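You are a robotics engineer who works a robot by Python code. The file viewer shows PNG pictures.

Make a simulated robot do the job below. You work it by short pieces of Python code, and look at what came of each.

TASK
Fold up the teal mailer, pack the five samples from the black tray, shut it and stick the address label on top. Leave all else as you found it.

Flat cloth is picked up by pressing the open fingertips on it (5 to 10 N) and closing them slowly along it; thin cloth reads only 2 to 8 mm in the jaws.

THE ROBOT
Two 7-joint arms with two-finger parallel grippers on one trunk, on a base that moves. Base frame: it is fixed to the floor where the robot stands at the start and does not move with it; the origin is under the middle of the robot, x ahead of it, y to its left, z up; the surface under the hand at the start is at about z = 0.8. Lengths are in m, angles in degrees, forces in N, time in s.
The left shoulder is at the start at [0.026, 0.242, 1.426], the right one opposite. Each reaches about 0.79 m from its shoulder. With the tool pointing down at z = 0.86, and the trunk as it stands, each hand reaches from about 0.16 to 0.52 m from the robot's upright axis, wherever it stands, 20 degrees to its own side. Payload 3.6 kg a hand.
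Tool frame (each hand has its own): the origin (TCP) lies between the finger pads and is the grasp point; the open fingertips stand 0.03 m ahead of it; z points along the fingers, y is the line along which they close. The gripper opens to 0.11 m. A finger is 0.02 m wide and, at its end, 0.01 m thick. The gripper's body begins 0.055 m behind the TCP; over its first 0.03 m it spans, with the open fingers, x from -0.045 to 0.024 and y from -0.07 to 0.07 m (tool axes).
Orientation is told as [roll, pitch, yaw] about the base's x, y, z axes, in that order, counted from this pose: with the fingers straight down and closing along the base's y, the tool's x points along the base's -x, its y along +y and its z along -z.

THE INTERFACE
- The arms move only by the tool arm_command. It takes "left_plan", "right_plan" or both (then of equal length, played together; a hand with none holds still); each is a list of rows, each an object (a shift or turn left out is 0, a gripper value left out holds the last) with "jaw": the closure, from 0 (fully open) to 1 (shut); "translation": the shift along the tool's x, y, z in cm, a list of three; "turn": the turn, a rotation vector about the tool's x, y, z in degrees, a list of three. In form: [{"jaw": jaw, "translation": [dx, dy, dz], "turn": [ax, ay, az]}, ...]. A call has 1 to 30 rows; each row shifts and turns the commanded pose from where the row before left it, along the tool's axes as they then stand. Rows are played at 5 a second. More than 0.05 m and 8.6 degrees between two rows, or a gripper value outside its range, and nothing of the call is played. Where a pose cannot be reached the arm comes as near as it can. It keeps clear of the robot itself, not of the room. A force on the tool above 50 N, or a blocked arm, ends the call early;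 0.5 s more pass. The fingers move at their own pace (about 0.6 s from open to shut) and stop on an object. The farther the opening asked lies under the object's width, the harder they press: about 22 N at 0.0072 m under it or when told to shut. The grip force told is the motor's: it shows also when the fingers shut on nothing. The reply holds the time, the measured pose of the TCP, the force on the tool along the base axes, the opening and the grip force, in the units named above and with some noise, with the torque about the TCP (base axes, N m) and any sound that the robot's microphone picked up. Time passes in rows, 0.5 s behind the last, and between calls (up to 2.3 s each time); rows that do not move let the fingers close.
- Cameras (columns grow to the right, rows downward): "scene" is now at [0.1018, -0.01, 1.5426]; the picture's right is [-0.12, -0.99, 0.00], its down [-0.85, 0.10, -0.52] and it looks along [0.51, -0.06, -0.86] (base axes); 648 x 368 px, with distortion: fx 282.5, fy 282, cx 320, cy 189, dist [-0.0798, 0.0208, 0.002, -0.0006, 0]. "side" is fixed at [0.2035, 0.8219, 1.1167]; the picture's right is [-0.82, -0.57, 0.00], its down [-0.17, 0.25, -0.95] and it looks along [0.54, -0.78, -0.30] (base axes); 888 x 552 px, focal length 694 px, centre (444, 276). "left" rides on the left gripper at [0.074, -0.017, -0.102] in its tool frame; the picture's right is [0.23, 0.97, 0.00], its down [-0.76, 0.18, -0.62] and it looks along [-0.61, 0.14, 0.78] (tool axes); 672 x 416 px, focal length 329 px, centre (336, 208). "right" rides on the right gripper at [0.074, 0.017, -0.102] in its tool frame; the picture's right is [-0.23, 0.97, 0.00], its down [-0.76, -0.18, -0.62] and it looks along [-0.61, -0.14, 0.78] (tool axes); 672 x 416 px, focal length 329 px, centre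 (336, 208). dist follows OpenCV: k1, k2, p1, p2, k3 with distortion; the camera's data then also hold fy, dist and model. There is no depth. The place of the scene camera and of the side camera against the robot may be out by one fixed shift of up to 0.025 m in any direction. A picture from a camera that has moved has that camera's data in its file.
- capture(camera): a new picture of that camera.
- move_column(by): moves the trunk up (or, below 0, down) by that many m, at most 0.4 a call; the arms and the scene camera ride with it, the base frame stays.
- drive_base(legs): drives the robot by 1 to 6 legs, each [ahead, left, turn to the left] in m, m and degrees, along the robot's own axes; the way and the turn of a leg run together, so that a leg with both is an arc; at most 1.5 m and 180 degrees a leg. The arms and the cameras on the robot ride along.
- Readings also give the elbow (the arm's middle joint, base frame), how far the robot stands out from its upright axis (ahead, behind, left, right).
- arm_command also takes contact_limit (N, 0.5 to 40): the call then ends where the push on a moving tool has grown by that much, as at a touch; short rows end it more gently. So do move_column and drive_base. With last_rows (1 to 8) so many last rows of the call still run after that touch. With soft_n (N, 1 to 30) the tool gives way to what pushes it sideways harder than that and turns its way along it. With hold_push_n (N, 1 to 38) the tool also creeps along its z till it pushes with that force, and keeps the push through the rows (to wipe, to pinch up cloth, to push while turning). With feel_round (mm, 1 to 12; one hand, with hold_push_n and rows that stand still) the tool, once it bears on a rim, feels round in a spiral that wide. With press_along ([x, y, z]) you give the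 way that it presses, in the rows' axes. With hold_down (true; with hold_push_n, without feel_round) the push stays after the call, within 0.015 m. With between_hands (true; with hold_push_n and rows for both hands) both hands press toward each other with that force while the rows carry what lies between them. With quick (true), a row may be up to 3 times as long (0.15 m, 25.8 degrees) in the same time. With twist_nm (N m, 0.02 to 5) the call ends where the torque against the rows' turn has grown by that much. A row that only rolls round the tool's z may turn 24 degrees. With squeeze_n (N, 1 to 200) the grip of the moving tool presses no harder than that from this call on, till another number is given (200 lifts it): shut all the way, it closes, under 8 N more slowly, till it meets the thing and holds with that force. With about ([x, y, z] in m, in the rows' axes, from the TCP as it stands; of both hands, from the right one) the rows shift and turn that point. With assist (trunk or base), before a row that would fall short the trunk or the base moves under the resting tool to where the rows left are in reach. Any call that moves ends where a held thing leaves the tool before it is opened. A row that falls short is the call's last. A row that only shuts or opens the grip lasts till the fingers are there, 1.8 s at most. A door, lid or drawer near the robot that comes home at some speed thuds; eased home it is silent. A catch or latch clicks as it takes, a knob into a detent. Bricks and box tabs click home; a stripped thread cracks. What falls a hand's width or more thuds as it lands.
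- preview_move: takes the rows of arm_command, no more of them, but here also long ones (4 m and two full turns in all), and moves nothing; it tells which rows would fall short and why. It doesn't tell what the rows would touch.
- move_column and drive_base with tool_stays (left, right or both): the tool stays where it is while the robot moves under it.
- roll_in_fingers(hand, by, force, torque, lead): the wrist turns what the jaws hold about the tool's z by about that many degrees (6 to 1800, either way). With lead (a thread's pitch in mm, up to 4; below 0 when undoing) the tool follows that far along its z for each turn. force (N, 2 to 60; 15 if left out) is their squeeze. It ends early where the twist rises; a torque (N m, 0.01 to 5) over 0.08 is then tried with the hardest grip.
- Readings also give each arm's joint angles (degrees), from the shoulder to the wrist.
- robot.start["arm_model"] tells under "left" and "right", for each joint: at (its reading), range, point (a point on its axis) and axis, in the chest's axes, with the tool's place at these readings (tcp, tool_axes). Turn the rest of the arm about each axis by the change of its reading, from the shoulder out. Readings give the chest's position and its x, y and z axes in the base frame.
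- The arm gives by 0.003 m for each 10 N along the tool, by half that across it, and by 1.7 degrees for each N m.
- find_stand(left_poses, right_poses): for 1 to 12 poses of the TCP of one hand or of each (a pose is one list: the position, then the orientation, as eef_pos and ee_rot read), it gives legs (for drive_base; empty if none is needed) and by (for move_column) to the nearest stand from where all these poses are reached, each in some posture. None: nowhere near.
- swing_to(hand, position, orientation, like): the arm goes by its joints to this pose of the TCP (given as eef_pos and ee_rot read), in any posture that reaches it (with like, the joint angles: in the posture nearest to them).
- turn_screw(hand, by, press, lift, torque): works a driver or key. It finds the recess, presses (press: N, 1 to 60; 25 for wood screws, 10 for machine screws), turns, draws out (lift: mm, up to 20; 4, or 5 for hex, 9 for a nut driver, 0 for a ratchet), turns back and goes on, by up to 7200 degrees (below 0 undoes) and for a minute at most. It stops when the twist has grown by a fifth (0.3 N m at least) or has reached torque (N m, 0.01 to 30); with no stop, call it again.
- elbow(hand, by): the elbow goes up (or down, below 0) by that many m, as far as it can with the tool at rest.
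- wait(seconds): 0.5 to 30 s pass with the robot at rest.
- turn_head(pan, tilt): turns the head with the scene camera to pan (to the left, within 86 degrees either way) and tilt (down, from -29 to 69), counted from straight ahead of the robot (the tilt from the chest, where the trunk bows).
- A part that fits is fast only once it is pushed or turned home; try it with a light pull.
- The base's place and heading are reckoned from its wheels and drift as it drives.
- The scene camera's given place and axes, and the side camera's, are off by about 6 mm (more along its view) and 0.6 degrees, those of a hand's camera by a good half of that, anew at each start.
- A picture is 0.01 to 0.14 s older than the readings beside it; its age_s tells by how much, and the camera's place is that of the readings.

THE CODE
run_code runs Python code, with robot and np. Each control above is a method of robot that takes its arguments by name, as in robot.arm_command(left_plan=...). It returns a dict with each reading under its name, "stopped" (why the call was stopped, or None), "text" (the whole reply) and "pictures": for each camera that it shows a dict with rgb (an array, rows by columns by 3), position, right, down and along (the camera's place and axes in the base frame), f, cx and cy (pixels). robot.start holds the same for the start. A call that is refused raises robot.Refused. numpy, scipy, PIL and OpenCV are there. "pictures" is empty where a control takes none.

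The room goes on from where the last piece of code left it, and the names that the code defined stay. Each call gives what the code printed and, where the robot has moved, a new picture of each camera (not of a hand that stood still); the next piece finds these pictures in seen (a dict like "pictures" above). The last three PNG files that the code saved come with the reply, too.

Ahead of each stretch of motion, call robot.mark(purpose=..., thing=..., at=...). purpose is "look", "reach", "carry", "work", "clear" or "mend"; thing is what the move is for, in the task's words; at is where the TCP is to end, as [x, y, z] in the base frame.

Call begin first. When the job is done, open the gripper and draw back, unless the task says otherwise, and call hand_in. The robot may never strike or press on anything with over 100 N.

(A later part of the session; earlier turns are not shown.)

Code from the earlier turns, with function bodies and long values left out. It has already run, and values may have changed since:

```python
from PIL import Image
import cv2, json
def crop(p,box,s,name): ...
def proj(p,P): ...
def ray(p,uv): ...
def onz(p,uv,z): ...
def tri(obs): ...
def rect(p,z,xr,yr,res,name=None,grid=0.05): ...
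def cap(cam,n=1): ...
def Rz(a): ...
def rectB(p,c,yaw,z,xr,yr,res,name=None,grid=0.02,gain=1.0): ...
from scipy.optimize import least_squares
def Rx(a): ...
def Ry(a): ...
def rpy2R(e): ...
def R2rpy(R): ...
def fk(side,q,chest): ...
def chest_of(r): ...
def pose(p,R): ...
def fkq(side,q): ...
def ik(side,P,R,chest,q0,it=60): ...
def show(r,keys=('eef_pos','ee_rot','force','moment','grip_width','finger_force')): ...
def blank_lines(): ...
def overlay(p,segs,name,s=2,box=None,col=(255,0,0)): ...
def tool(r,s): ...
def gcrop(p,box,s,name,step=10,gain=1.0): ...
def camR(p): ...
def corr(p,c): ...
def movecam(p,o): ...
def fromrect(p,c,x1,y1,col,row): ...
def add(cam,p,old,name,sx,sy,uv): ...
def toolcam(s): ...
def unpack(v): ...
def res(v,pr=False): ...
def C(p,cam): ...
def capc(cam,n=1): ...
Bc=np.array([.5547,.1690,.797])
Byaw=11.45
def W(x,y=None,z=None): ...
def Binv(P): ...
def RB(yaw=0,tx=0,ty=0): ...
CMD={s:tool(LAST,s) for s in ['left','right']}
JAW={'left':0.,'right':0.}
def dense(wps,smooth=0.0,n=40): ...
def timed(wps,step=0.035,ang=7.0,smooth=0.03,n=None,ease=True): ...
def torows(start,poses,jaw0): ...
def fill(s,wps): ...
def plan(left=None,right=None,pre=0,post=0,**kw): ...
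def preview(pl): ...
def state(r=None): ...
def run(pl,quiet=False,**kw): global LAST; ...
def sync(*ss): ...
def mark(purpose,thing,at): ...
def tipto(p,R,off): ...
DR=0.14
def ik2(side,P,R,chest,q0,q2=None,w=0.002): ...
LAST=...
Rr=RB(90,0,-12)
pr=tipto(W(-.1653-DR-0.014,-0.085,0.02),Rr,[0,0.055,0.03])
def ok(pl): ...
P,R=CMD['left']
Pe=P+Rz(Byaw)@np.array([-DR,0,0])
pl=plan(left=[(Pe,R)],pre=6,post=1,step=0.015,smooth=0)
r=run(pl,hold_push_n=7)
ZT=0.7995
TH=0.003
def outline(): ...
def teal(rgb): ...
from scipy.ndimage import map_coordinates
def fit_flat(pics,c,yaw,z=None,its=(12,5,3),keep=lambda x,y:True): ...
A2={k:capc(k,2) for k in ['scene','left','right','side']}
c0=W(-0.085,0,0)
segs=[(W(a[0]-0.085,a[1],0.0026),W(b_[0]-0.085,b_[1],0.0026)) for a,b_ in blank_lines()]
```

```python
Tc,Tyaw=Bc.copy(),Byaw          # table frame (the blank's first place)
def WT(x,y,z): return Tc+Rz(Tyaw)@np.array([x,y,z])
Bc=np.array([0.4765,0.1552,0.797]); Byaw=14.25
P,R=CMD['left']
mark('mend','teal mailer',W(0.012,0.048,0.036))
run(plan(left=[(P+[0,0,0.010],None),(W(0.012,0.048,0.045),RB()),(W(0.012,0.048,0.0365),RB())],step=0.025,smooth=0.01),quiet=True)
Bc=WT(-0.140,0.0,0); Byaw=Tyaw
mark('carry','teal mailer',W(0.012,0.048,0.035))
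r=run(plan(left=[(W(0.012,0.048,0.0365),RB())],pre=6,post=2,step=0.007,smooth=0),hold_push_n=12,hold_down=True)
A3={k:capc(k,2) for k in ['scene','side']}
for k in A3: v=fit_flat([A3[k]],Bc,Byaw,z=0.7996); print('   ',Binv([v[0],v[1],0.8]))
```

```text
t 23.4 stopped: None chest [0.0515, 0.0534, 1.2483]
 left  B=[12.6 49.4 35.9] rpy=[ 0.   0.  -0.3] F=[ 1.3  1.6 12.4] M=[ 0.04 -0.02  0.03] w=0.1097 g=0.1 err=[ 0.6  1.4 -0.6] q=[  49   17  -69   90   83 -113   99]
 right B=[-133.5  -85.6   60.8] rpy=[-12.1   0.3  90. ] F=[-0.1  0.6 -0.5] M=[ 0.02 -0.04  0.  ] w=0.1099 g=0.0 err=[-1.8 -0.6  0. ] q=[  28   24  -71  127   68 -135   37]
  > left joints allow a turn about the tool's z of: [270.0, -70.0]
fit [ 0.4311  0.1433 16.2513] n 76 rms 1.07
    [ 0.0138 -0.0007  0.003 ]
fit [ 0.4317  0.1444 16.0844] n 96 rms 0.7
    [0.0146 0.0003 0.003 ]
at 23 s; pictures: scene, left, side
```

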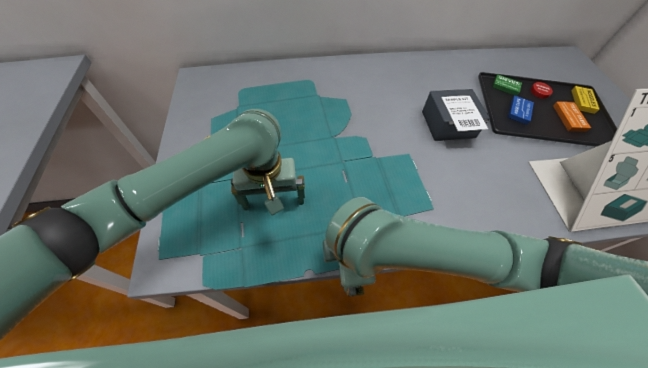

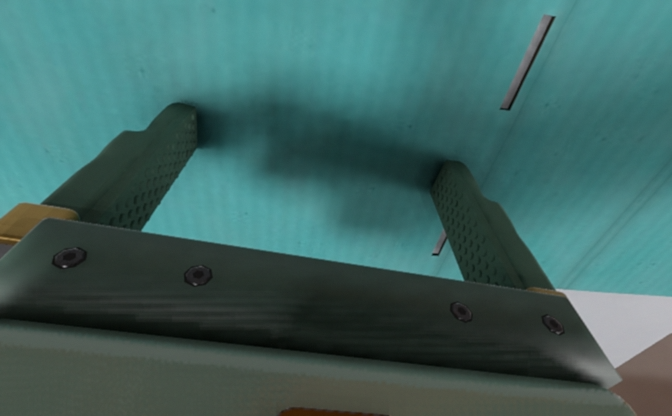

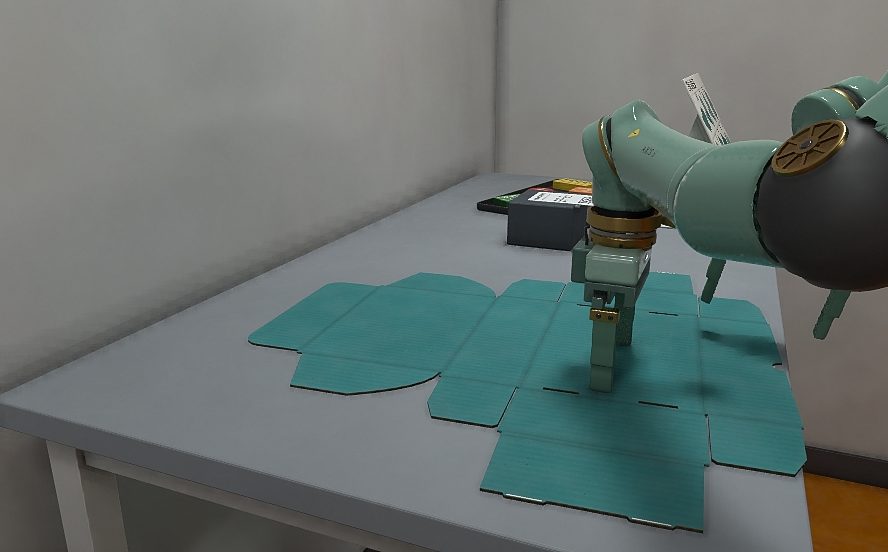

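```python
Bc=np.array([0.4314,0.1440,0.797]); Byaw=16.15
FL=0.033   # finger length past the TCP as felt
mark('work','teal mailer',CMD['left'][0])
r=run(plan(left=[(None,None)],pre=3),hold_push_n=20,hold_down=True,quiet=True)
Rr=RB(90,0,-3.5); off=[0,0.055,FL]
p1=tipto(W(-.1653-0.005,-0.080,0.005),Rr,off)
mark('reach','teal mailer front wall',p1-[0,0,0.005])
pl=plan(right=[(p1+[0,0,0.012],Rr),(p1,Rr)],step=0.02,smooth=0.01)
if ok(pl):
    run(pl)
    r=run(plan(right=[(p1-[0,0,0.009],Rr)],step=0.001,smooth=0,ease=False),contact_limit=2.0)
```

```text
4 rows: every row is in reach
t 26.3 stopped: None chest [0.0508, 0.0514, 1.2484]
 left  B=[ 2.4 49.3 35.9] rpy=[-0.  -0.1 -4.9] F=[ 1.2  2.3 19.5] M=[ 0.11 -0.03  0.03] w=0.1097 g=0.0 err=[-0.  -0.1  0. ] q=[  49   17  -69   90   83 -112   99]
 right B=[-118.5  -80.    40.6] rpy=[-3.8  0.4 90.3] F=[ 0.1 -0.  -0.3] M=[0.   0.01 0.01] w=0.1099 g=0.2 err=[-1.1  0.  -0.7] q=[  32   24  -66  116   76 -127   22]
  > right joints allow a turn about the tool's z of: [180.0, -200.0]
t 28.2 stopped: stopped in row 7 (right hand): the force on the tool changed by as much as was asked; the commanded pose now lies on the row's line, as far along as the tool got chest [0.0508, 0.0514, 1.2483]
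 left  B=[ 2.4 49.3 35.9] rpy=[-0.  -0.1 -4.9] F=[ 0.8  2.8 18.6] M=[ 0.1  -0.02  0.03] w=0.1097 g=0.0 err=[-0.  -0.1  0. ] q=[  49   17  -69   90   83 -112   99]
 right B=[-118.6  -79.6   37.2] rpy=[-3.8  0.4 90.3] F=[ 0.3  0.9 -0.4] M=[-0.02 -0.04 -0.01] w=0.1099 g=0.0 err=[-1.2  0.4  4.9] q=[  32   24  -66  115   76 -126   21]
  > right joints allow a turn about the tool's z of: [180.0, -200.0]
  > stopped in row 7 (right hand): the force on the tool changed by as much as was asked; the commanded pose now lies on the row's line, as far along as the tool got
at 28 s; pictures: scene, right, side
```

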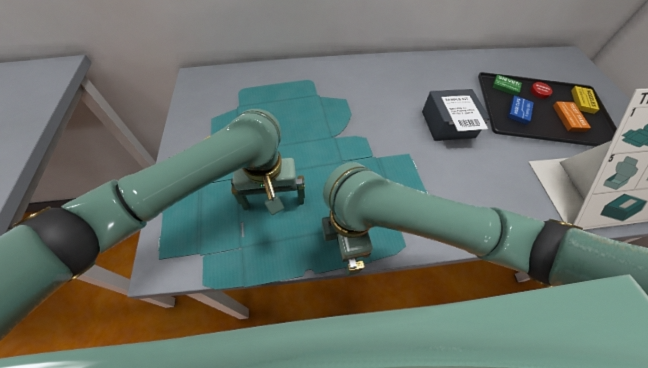

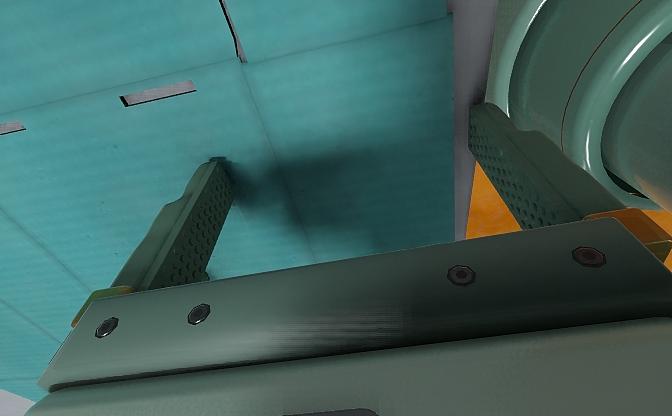

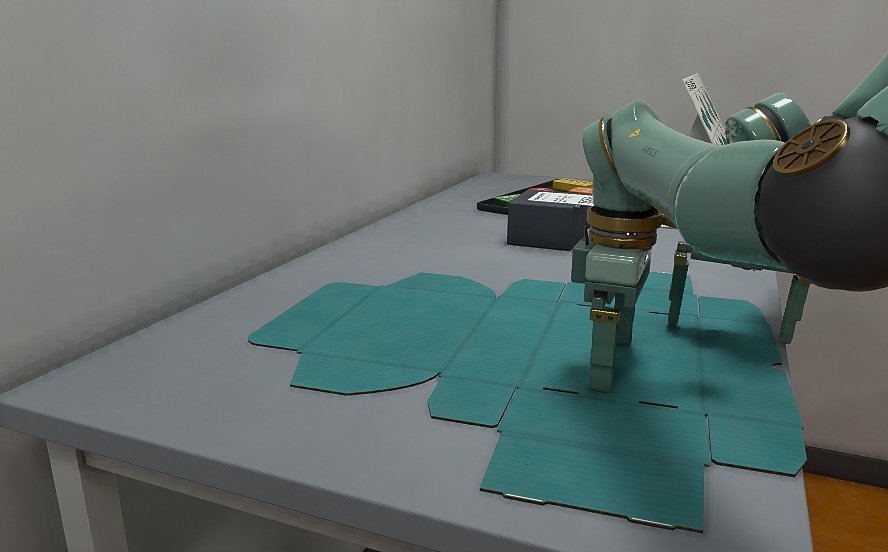

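```python
print(LAST['robot x, y, heading'])
P,R=CMD['right']
def vB(x,y,z): return Rz(Byaw)@np.array([x,y,z],float)
mark('work','teal mailer front wall',P+vB(0.008,0,0))
r=run(plan(right=[(P+vB(0.011,0,0),R)],step=0.001,smooth=0,ease=False),contact_limit=3.0)
P,R=tool(r,'right'); print('tip',Binv(P+R@np.array(off)))
```

```text
[0.017, 0.0457, 11.9]
t 29.8 stopped: stopped in row 6 (right hand): the force on the tool changed by as much as was asked; the commanded pose now lies on the row's line, as far along as the tool got chest [0.0509, 0.0514, 1.2484]
 left  B=[ 2.4 49.3 35.9] rpy=[-0.  -0.1 -4.9] F=[ 2.4  2.8 19.8] M=[0.07 0.01 0.06] w=0.1097 g=0.0 err=[-0.  -0.1  0. ] q=[  49   17  -69   90   83 -112   99]
 right B=[-115.5  -80.    37.5] rpy=[-3.8  0.3 90.2] F=[-0.1  0.2  0.4] M=[ 0.01 -0.04  0.01] w=0.1099 g=0.1 err=[-7.9 -0.4  0.3] q=[  32   24  -66  115   76 -126   21]
  > right joints allow a turn about the tool's z of: [180.0, -200.0]
  > stopped in row 6 (right hand): the force on the tool changed by as much as was asked; the commanded pose now lies on the row's line, as far along as the tool got
tip [-0.1682 -0.0804  0.0009]
at 30 s; pictures: scene, right, side
```

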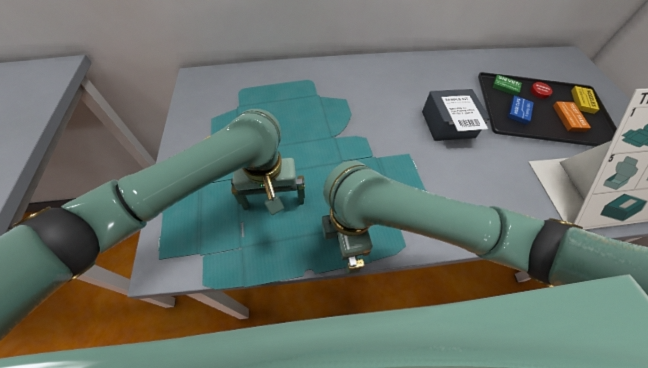

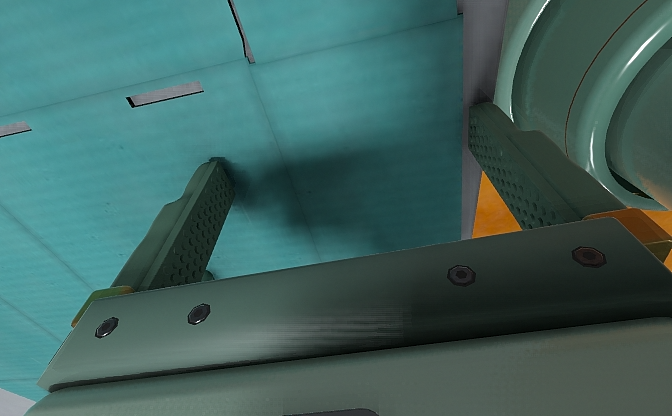

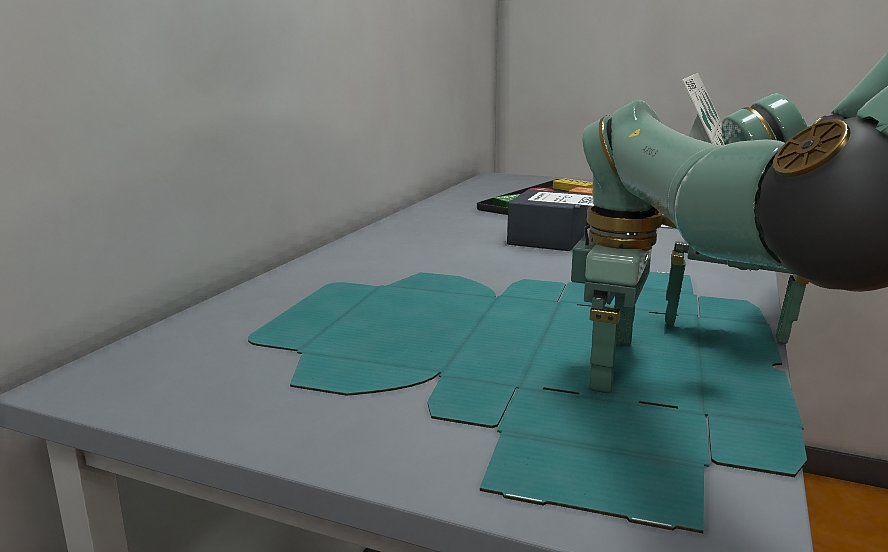

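```python
P,R=CMD['right']; tip0=Binv(P+R@np.array(off)); print(tip0)
r=run(plan(right=[(P+vB(0.0018,0,0),R)],step=0.001,smooth=0,ease=False,post=1))
def fw(th,d,ty,y=None):
    t=np.radians(th); rho=0.081
    p=tip0+np.array([rho-(rho-d)*np.cos(t),0,(rho-d)*np.sin(t)])
    R=RB(90,0,ty); return (tipto(W(p),R,off),R,JAW['right'])
Fx=-(Rz(Byaw).T@np.array(r['right_force']))[0]; print('push',Fx)
if 2.0<Fx<12:
    poses=[fw(th,0.0018+0.001*th/24,-3.8-8*th/24) for th in [1.5,4,7,10,13.5,17,20.5,24]]
    mark('work','teal mailer front wall',poses[-1][0])
    r=run({'right':poses+[poses[-1]]*2})
```

```text
[-0.1682 -0.0804  0.0009]
t 30.6 stopped: None chest [0.0508, 0.0514, 1.2483]
 left  B=[ 2.3 49.3 35.9] rpy=[-0.  -0.1 -4.9] F=[ 1.9  2.2 19.1] M=[ 0.08 -0.01  0.05] w=0.1097 g=0.0 err=[-0.1 -0.1  0. ] q=[  49   17  -69   90   83 -112   99]
 right B=[-113.   -80.1   36.1] rpy=[-3.8  0.4 90.3] F=[-0.7 -0.2 -0.3] M=[-0.02  0.02 -0.01] w=0.1099 g=0.0 err=[ 0.7 -0.1 -1.4] q=[  33   24  -66  114   76 -126   20]
  > right joints allow a turn about the tool's z of: [180.0, -200.0]
push 0.6875832656309662
at 31 s; pictures: scene, side
```

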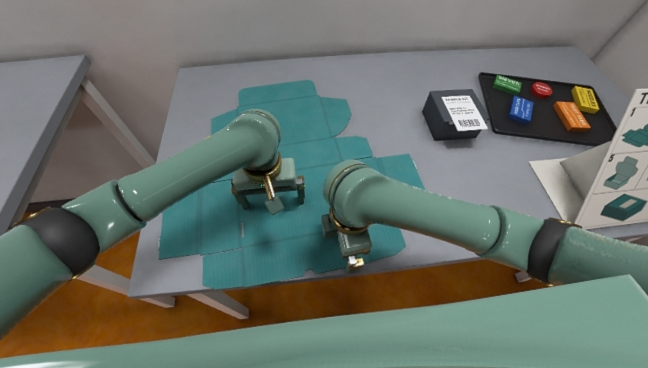

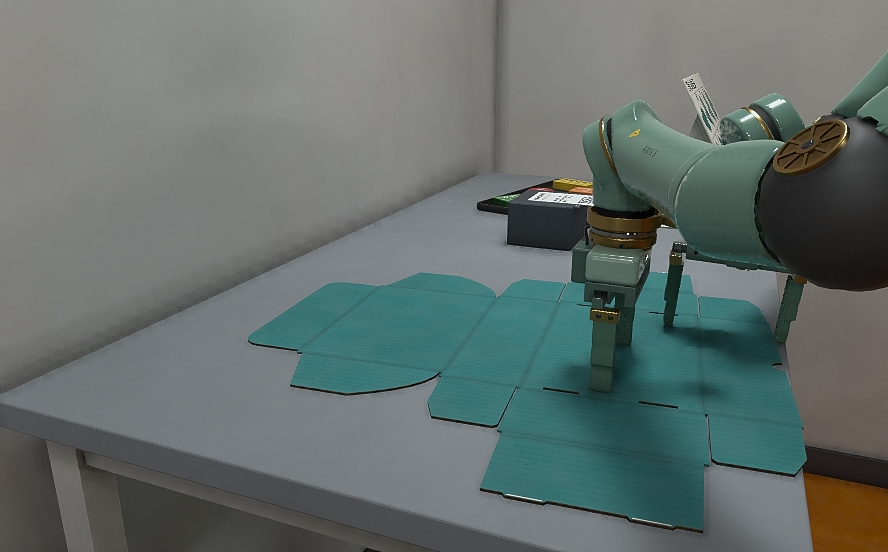

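```python
P,R=CMD['right']; Pm,Rm=tool(LAST,'right')
r=run(plan(right=[(P+vB(0.0015,0,0),R)],step=0.001,smooth=0,ease=False,post=1))
Fx=-(Rz(Byaw).T@np.array(r['right_force']))[0]; print('push',Fx)
P,R=CMD['right']; tip0=Binv(P+R@np.array(off)); print(tip0)
p=capc('right'); gcrop(p,(400,40,560,200),6,'a.png',20,2.0)
if 2.5<Fx<12:
    poses=[fw(th,0.001*th/24,-3.8-8*th/24) for th in [1.5,4,7,10,13.5,17,20.5,24]]
    mark('work','teal mailer front wall',poses[-1][0])
    r=run({'right':poses+[poses[-1]]*2})
```

```text
t 31.3 stopped: None chest [0.0508, 0.0514, 1.2483]
 left  B=[ 2.3 49.3 35.9] rpy=[-0.  -0.1 -4.9] F=[ 2.7  2.9 19.2] M=[ 0.05 -0.04  0.05] w=0.1097 g=0.0 err=[-0.1 -0.1  0. ] q=[  49   17  -69   90   83 -112   99]
 right B=[-112.6  -80.3   36. ] rpy=[-3.7  0.4 90.3] F=[-1.1  0.1  0.4] M=[-0.04  0.05 -0.04] w=0.1099 g=0.0 err=[-0.3 -0.2 -1.5] q=[  33   24  -66  114   76 -125   20]
  > right joints allow a turn about the tool's z of: [180.0, -200.0]
push 1.1122210613455168
[-0.1649 -0.0804  0.0009]
at 31 s; pictures: scene, side, a.png
```

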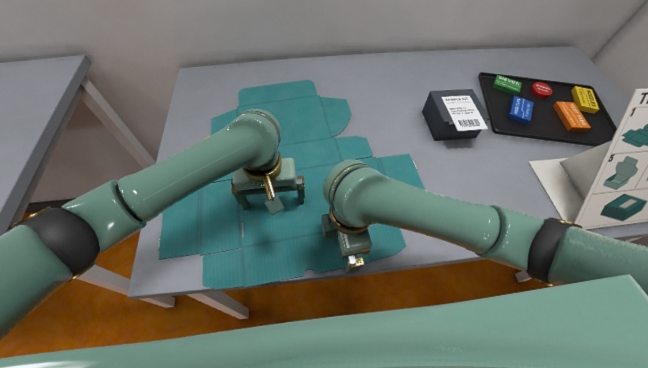

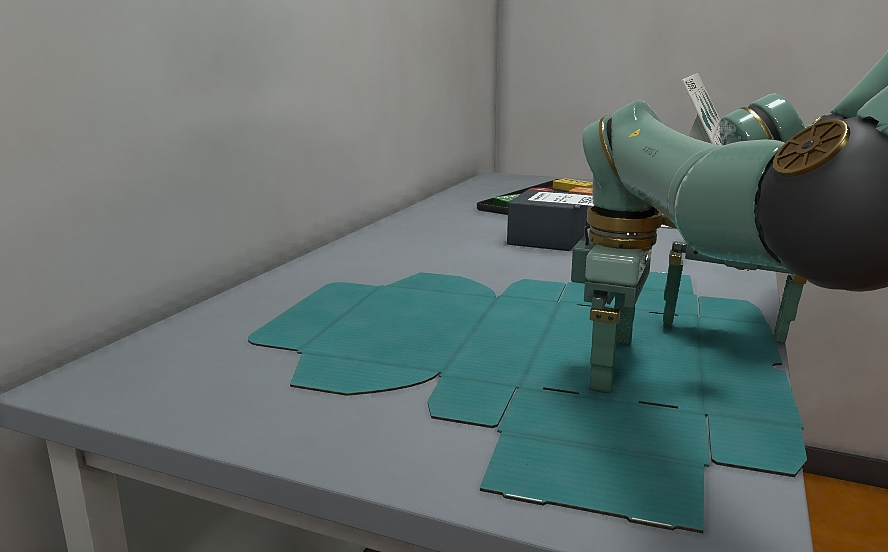

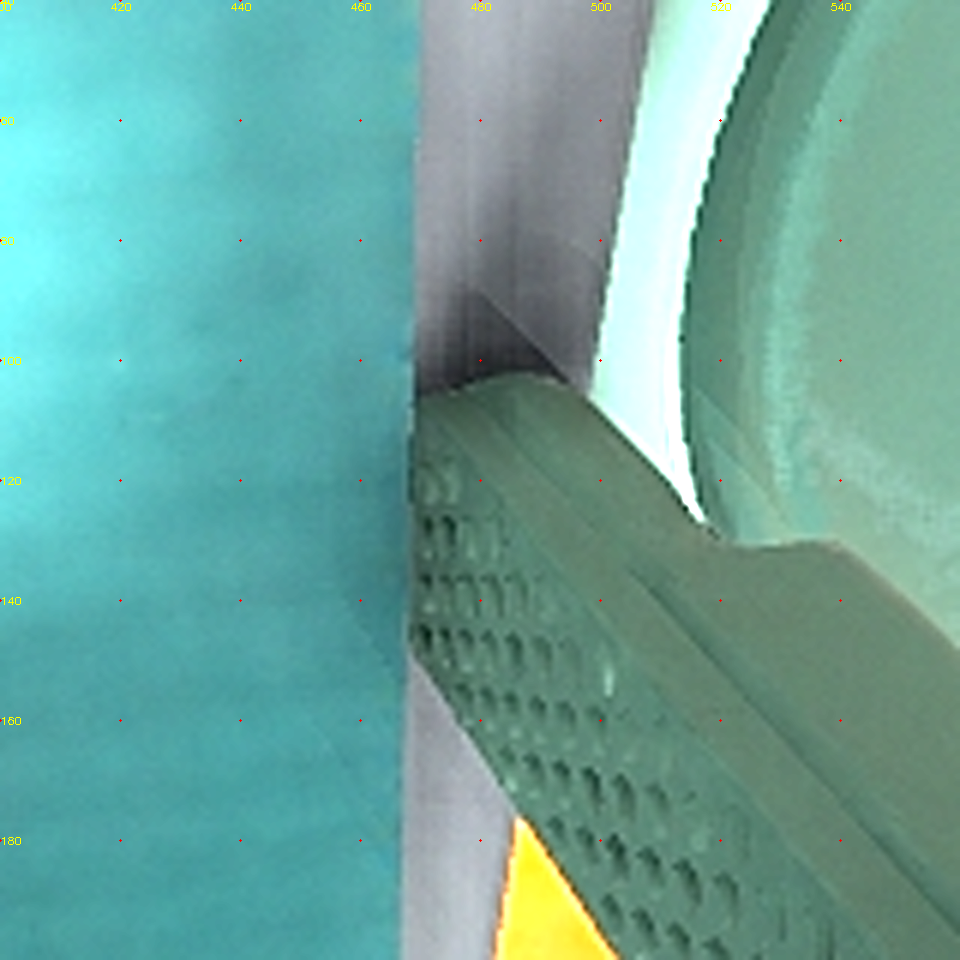

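```python
poses=[fw(0,0,-3.8)]*4+[fw(th,0.0,-3.8-6*th/21) for th in [1,3,5.5,8.5,11.5,14.5,17.5,21]]
mark('work','teal mailer front wall',poses[-1][0])
r=run({'right':poses+[poses[-1]]*2},hold_push_n=5,press_along=[0,-1,0])
P,R=tool(r,'right'); print('tip',Binv(P+R@np.array(off)))
```

```text
t 34.4 stopped: None chest [0.0509, 0.0514, 1.2483]
 left  B=[ 2.4 49.3 35.9] rpy=[-0.  -0.1 -4.9] F=[ 1.4  3.8 19.5] M=[ 0.08 -0.05  0.08] w=0.1097 g=0.1 err=[-0.  -0.1  0. ] q=[  49   17  -69   90   83 -112   99]
 right B=[-100.6  -81.2   73.5] rpy=[-9.8 -0.3 90.2] F=[-0.3 -0.3 -0.2] M=[ 0.01 -0.02 -0.02] w=0.1099 g=0.1 err=[10.4 -0.8  1.7] q=[  35   25  -66  121   76 -130   25]
  > right joints allow a turn about the tool's z of: [180.0, -200.0]
tip [-0.1491 -0.0811  0.0316]
at 34 s; pictures: scene, right, side
```

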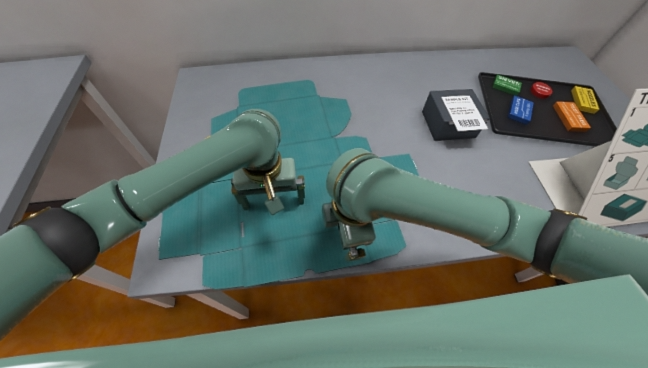

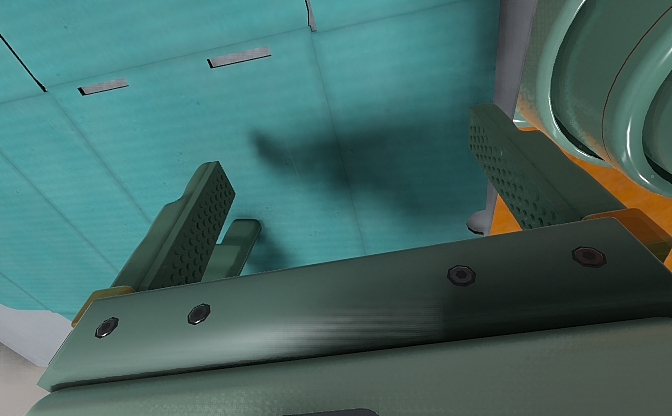

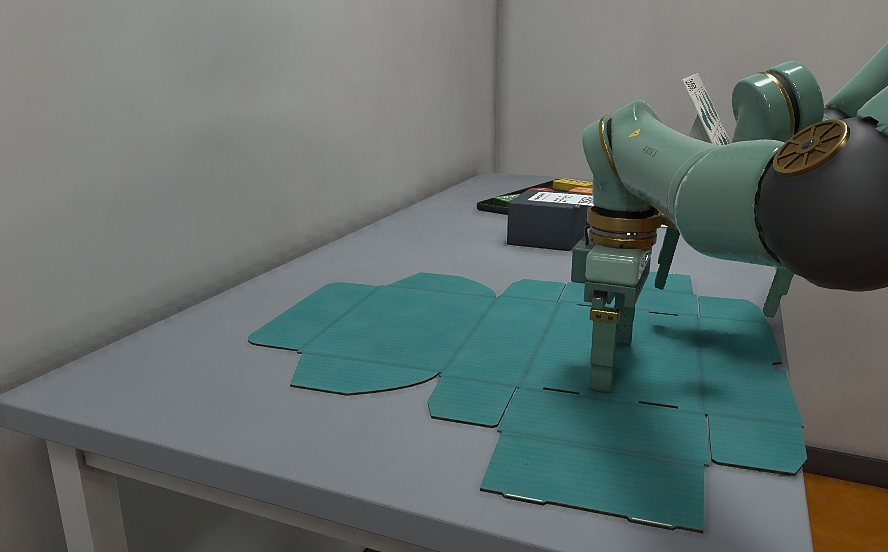

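```python
A4={k:capc(k,3) for k in ['scene','side','right','left']}
for k in ['scene','side']: v=fit_flat([A4[k]],Bc,Byaw,z=0.7996,its=(4,3)); print('   ',Binv([v[0],v[1],0.8]))
a=A3['side']['rgb'][280:490,660:830]; b_=A4['side']['rgb'][280:490,660:830]
Image.fromarray(cv2.resize(np.hstack([a,b_]),None,fx=4,fy=4,interpolation=cv2.INTER_CUBIC)).save('a.png')
gcrop(A4['side'],(560,300,660,410),9,'b.png',20,1.6)
segs=[(W(*a,0.0026),W(*b_,0.0026)) for a,b_ in blank_lines()]
overlay(A4['right'],segs,'c.png')
```

```text
fit [ 0.4312  0.1436 16.2278] n 77 rms 1.12
    [-0.0003 -0.0004  0.003 ]
fit [ 0.4315  0.1441 16.0707] n 93 rms 0.76
    [0.0002 0.0001 0.003 ]
at 34 s; pictures: a.png, b.png, c.png
```

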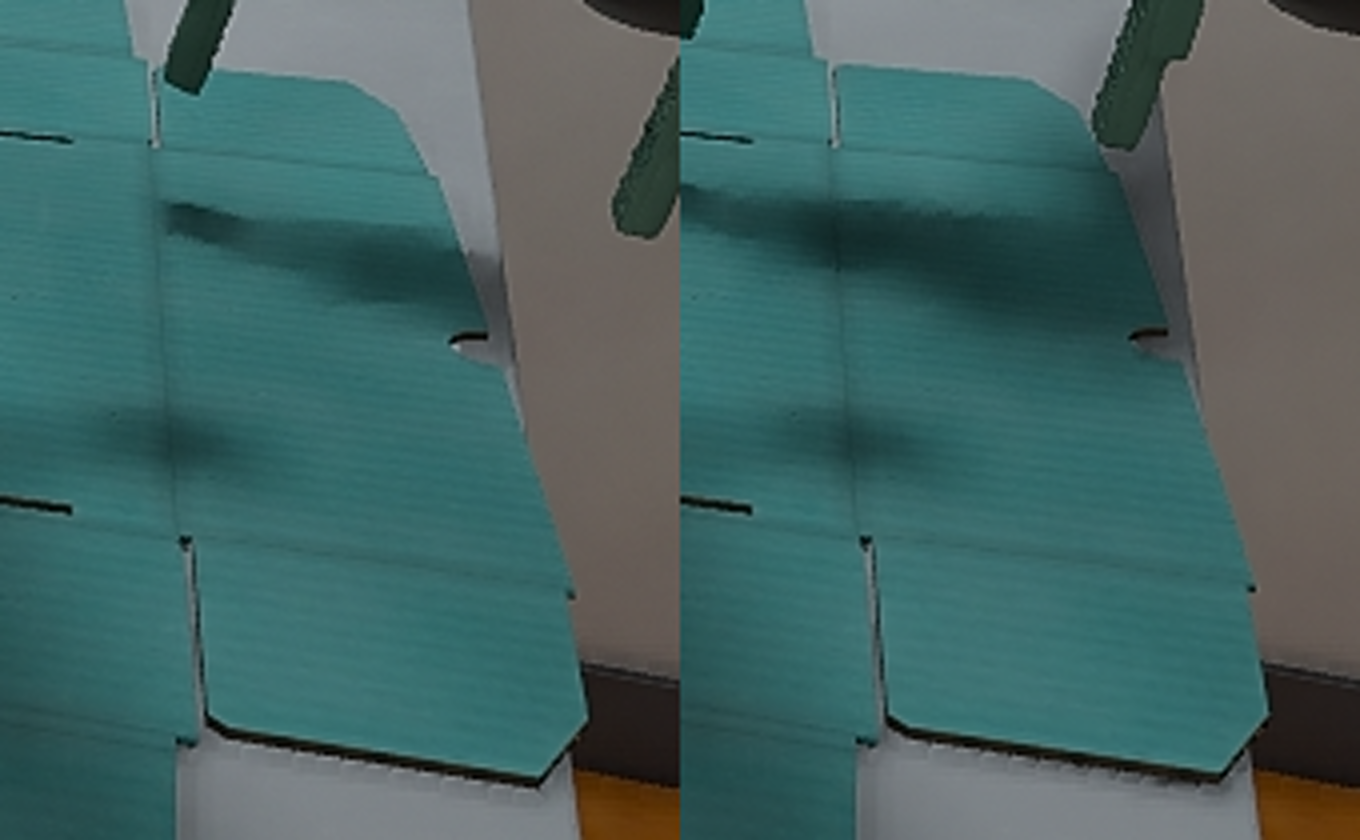

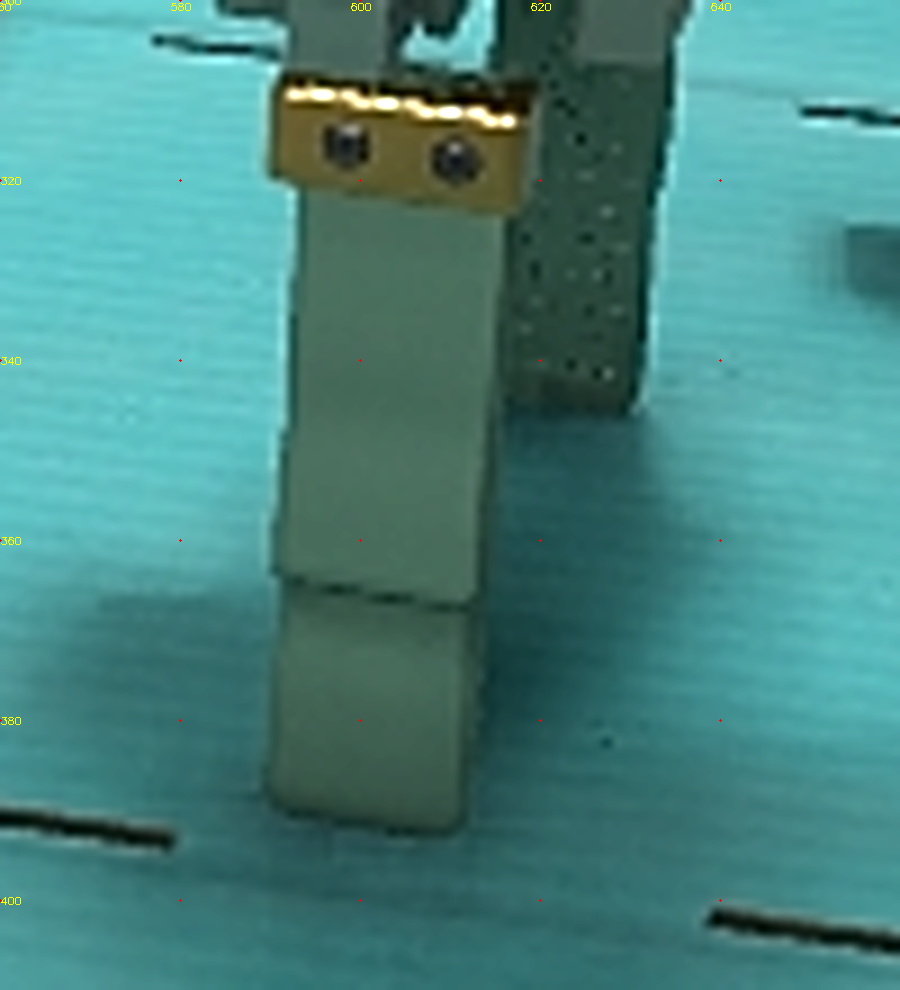

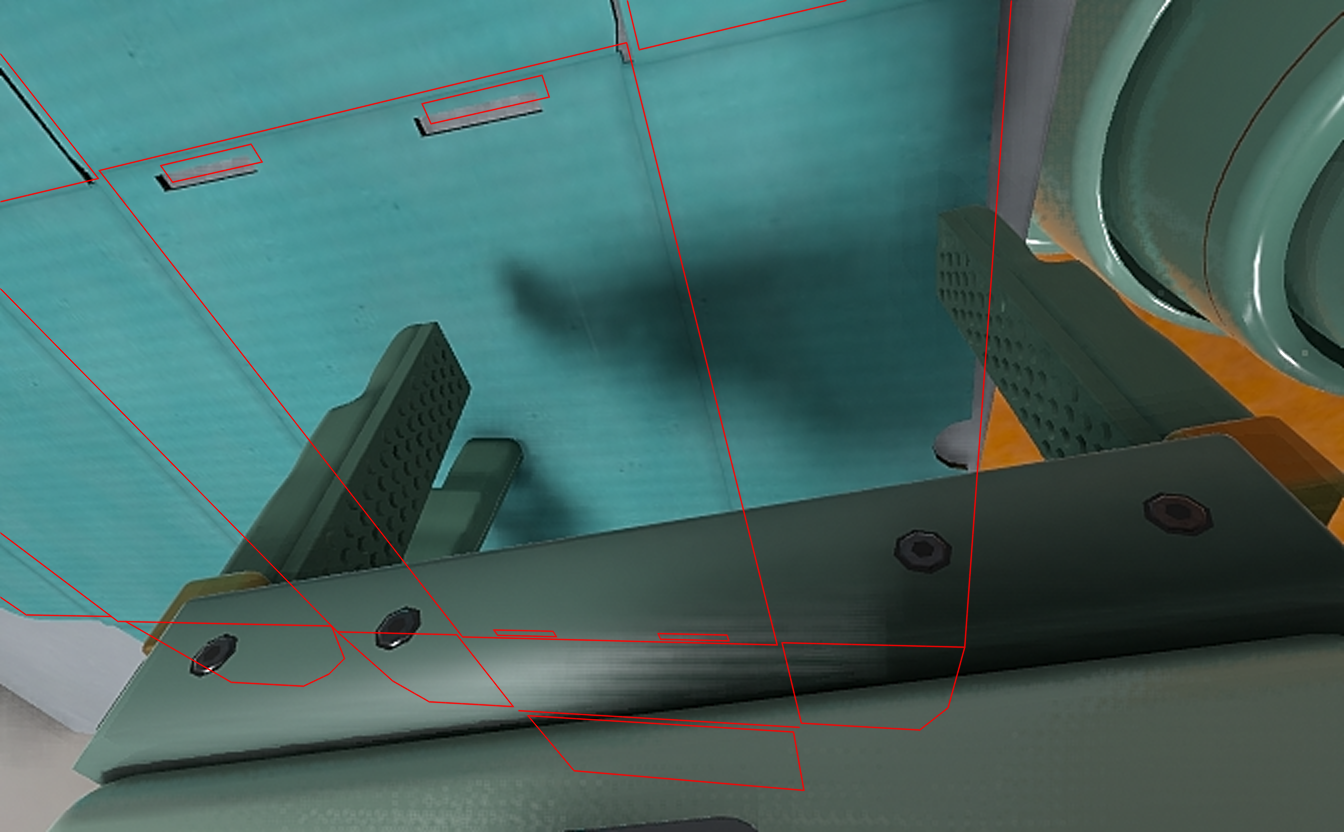

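```python
Rr=RB(90,0,-2.5)
p1=tipto(W(-.1685,-0.070,0.001),Rr,off)
mark('mend','teal mailer front wall',p1)
run(plan(right=[(p1+vB(-0.003,0,0.012),Rr),(p1,Rr)],step=0.015,smooth=0.006),quiet=True)
r=run(plan(right=[(p1+vB(0.001,0,-0.0025),Rr)],step=0.001,smooth=0,ease=False,post=2))
P,R=tool(r,'right'); print('tip',Binv(P+R@np.array(off)))
```

```text
t 36.9 stopped: None chest [0.0506, 0.0512, 1.2484]
 left  B=[ 2.3 49.3 35.9] rpy=[-0.  -0.1 -4.9] F=[ 2.9  2.3 18.6] M=[ 0.09 -0.02  0.07] w=0.1097 g=0.0 err=[-0.1 -0.1  0. ] q=[  49   17  -69   89   83 -112   99]
 right B=[-115.6  -69.9   35.6] rpy=[-2.   0.2 90.3] F=[-1.4 -0.2  6.9] M=[0.06 0.47 0.07] w=0.1099 g=0.0 err=[-1.6  0.1  1.7] q=[  34   22  -67  112   77 -126   22]
  > right joints allow a turn about the tool's z of: [180.0, -200.0]
tip [-0.1694 -0.0703  0.0007]
at 37 s; pictures: scene, right, side
```

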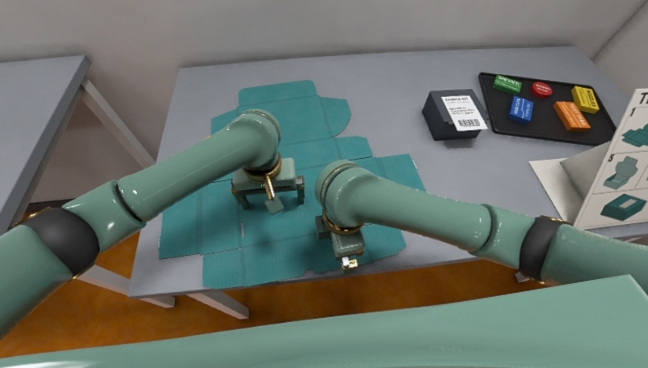

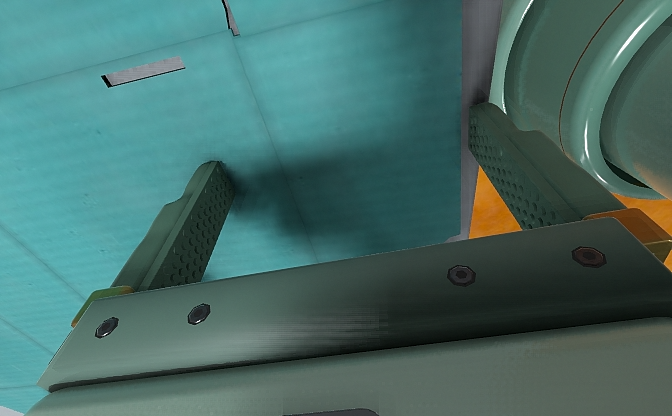

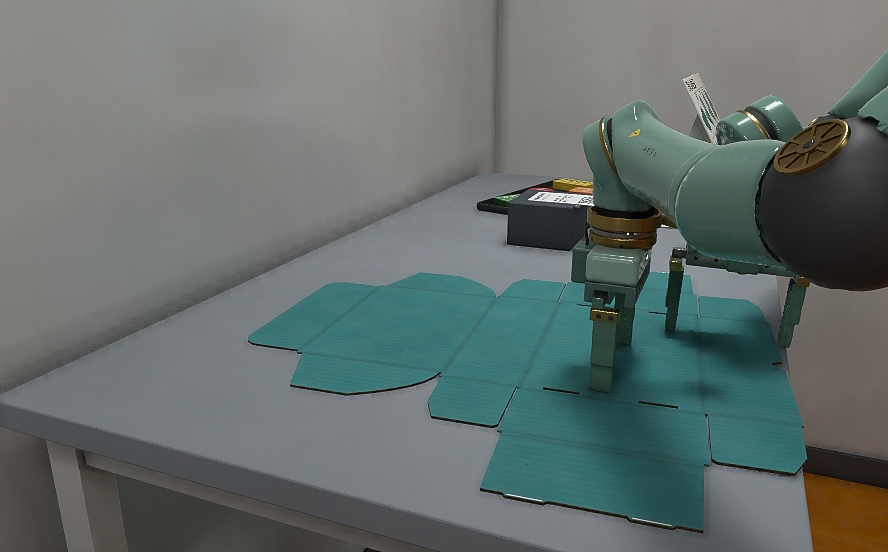

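```python
P,R=CMD['right']
mark('work','teal mailer front wall',P+vB(0.006,0,0.0015))
r=run(plan(right=[(P+vB(0.0015,0,0.0016),R),(P+vB(0.0062,0,0.0016),R)],step=0.0015,smooth=0,ease=False,post=2))
P,R=tool(r,'right'); print('tip',Binv(P+R@np.array(off)))
p=capc('right'); gcrop(p,(400,40,560,200),6,'a.png',20,2.0)
```

```text
t 38.4 stopped: None chest [0.0508, 0.0516, 1.2489]
 left  B=[ 2.3 49.3 35.8] rpy=[ 0.  -0.2 -4.9] F=[ 2.5  3.3 20.1] M=[ 0.04 -0.04  0.07] w=0.1097 g=0.1 err=[-0.1 -0.1 -0.1] q=[  49   17  -69   89   83 -112   99]
 right B=[-110.9  -69.6   34.9] rpy=[-1.7  0.2 90.2] F=[-9.  -2.5  3.7] M=[-0.06  0.48  0.14] w=0.1099 g=0.2 err=[-3.1  0.4 -0.6] q=[  34   22  -67  112   78 -126   21]
  > right joints allow a turn about the tool's z of: [180.0, -200.0]
tip [-0.1649 -0.0699  0.0003]
at 38 s; pictures: scene, right, side, a.png
```

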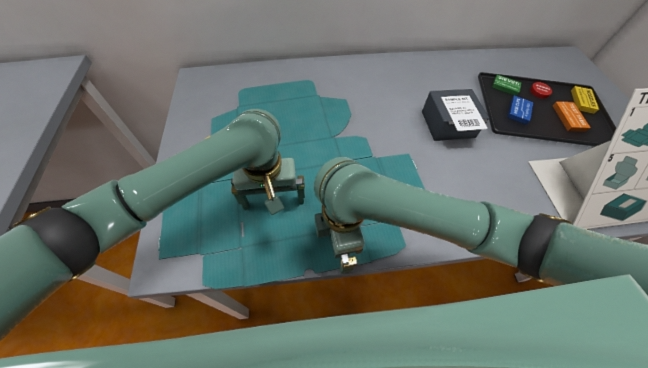

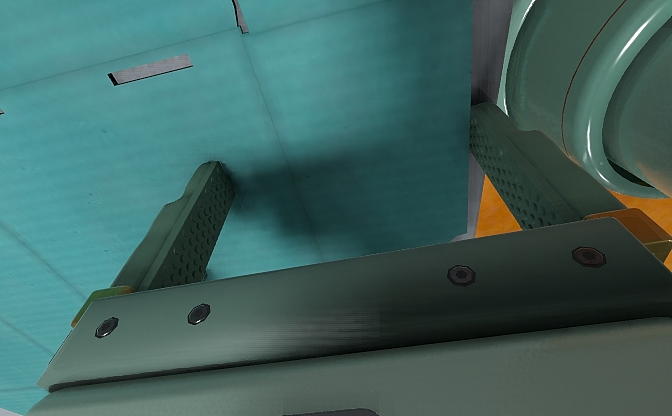

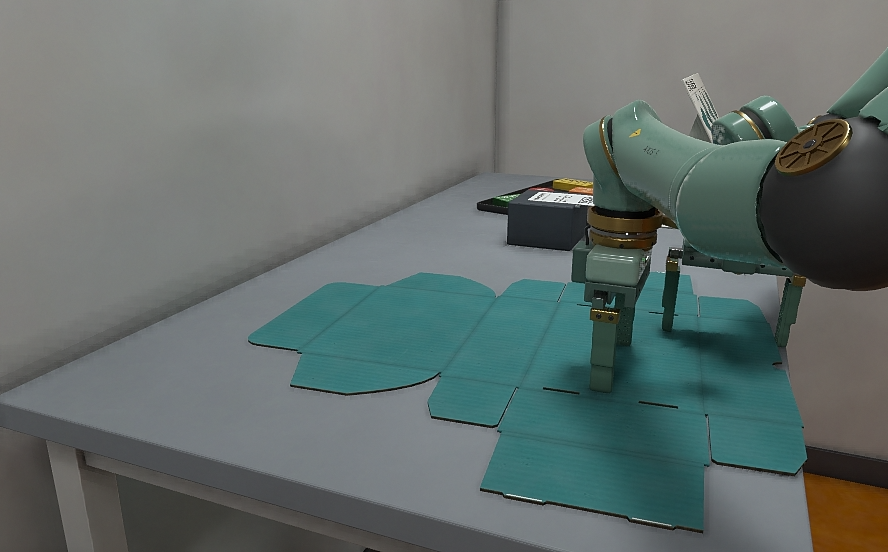

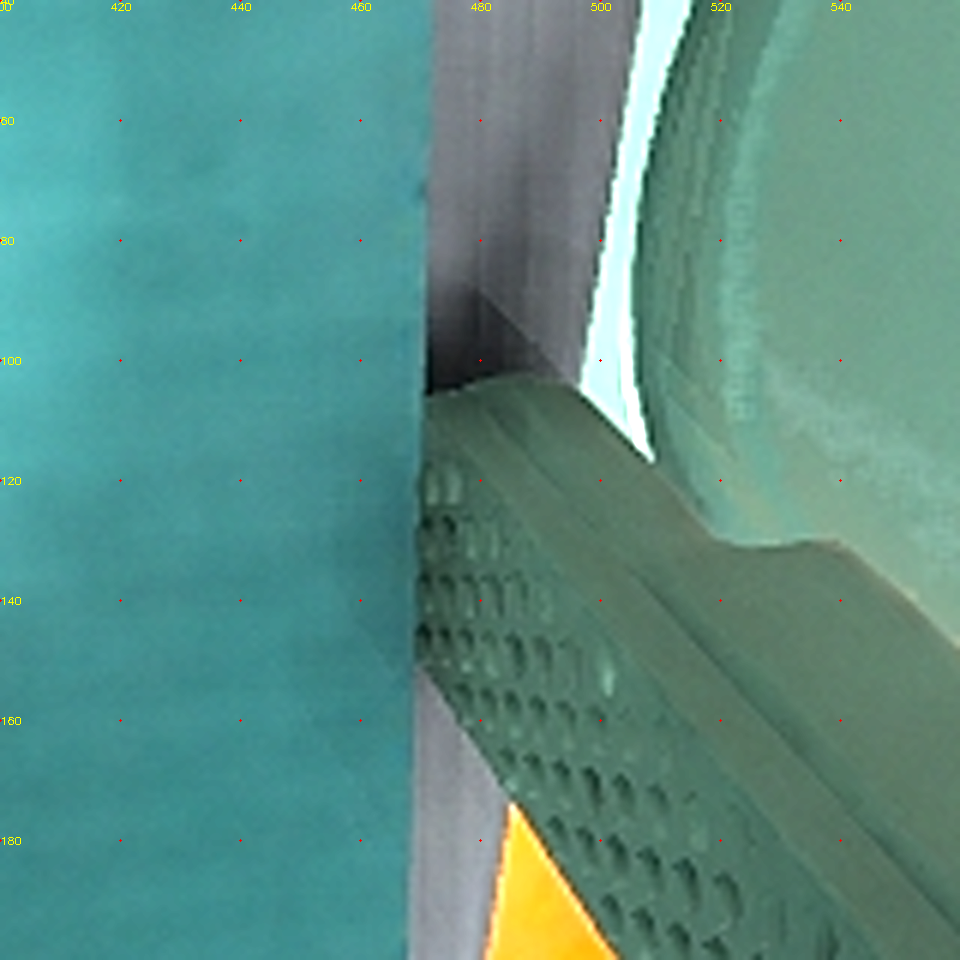

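```python
P,R=CMD['right']; tip0=Binv(P+R@np.array(off)); print(tip0)
def fw(th,d,ty):
    t=np.radians(th); rho=0.078
    p=tip0+np.array([rho-(rho-d)*np.cos(t),0,(rho-d)*np.sin(t)])
    R=RB(90,0,ty); return (tipto(W(p),R,off),R,JAW['right'])
poses=[fw(th,0.0,-2.5) for th in [1,3,6,9,12]]
mark('work','teal mailer front wall',poses[-1][0])
r=run({'right':poses+[poses[-1]]*2})
P,R=tool(r,'right'); print('tip',Binv(P+R@np.array(off)))
p=capc('right'); gcrop(p,(400,40,560,200),6,'a.png',20,2.0)
```

```text
[-0.1613 -0.07    0.0001]
t 39.9 stopped: None chest [0.0511, 0.0514, 1.2489]
 left  B=[ 2.5 49.2 35.8] rpy=[ 0.  -0.3 -4.8] F=[ 3.1  2.3 21.7] M=[ 0.01 -0.    0.05] w=0.1097 g=0.1 err=[ 0.  -0.2 -0.1] q=[  49   17  -69   89   83 -112   99]
 right B=[-109.7  -70.3   49.9] rpy=[-2.2  0.4 90.4] F=[-8.  -3.8 -1.8] M=[-0.11  0.15  0.2 ] w=0.1099 g=0.3 err=[-3.6 -0.3 -1.8] q=[  36   22  -67  113   81 -129   24]
  > right joints allow a turn about the tool's z of: [170.0, -200.0]
tip [-0.1634 -0.0708  0.0148]
at 40 s; pictures: scene, right, side, a.png
```

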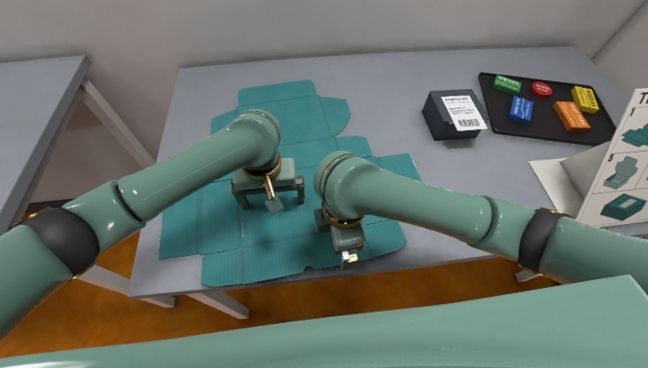

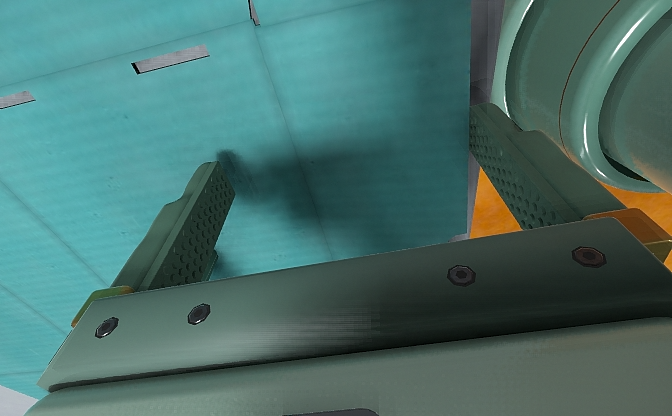

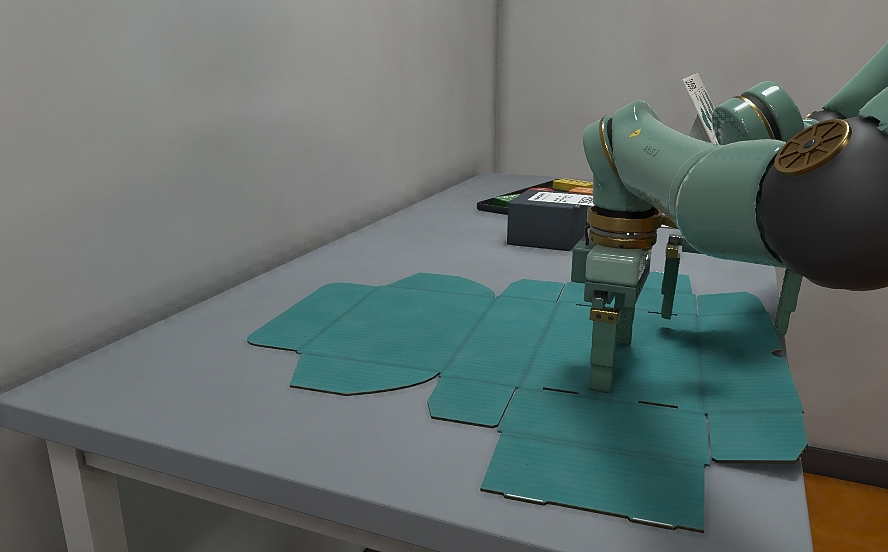

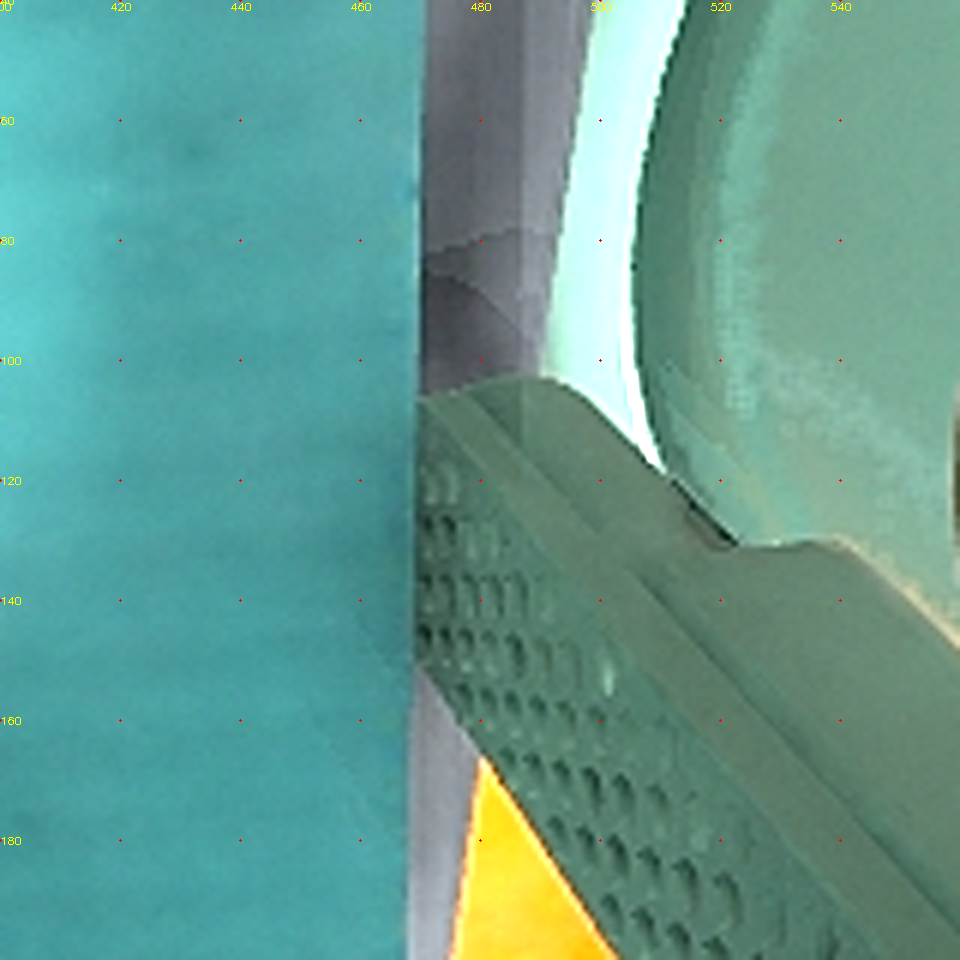

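```python
tip0[1]-=0.0008
poses=[fw(th,0.001,-2.5-(th-12)*0.15) for th in [13.5,17,21,25,29,33,36]]
mark('work','teal mailer front wall',poses[-1][0])
r=run({'right':poses+[poses[-1]]*2})
P,R=tool(r,'right'); print('tip',Binv(P+R@np.array(off)))
```

```text
t 41.8 stopped: None chest [0.0513, 0.0517, 1.2487]
 left  B=[ 2.8 48.9 35.8] rpy=[-0.  -0.4 -4.7] F=[ 3.4  2.5 19.8] M=[ 0.05 -0.09  0.13] w=0.1098 g=0.1 err=[ 0.4 -0.4 -0.1] q=[  49   17  -69   89   83 -112   99]
 right B=[-97.1 -70.3  83.1] rpy=[-5.2  0.2 90. ] F=[-6.5 -1.3 -0.1] M=[-0.07  0.23  0.12] w=0.1099 g=0.4 err=[-2.7  0.5 -0.9] q=[  39   22  -66  118   86 -135   30]
  > right joints allow a turn about the tool's z of: [160.0, -200.0]
tip [-0.1489 -0.0704  0.0453]
at 42 s; pictures: scene, right, side
```

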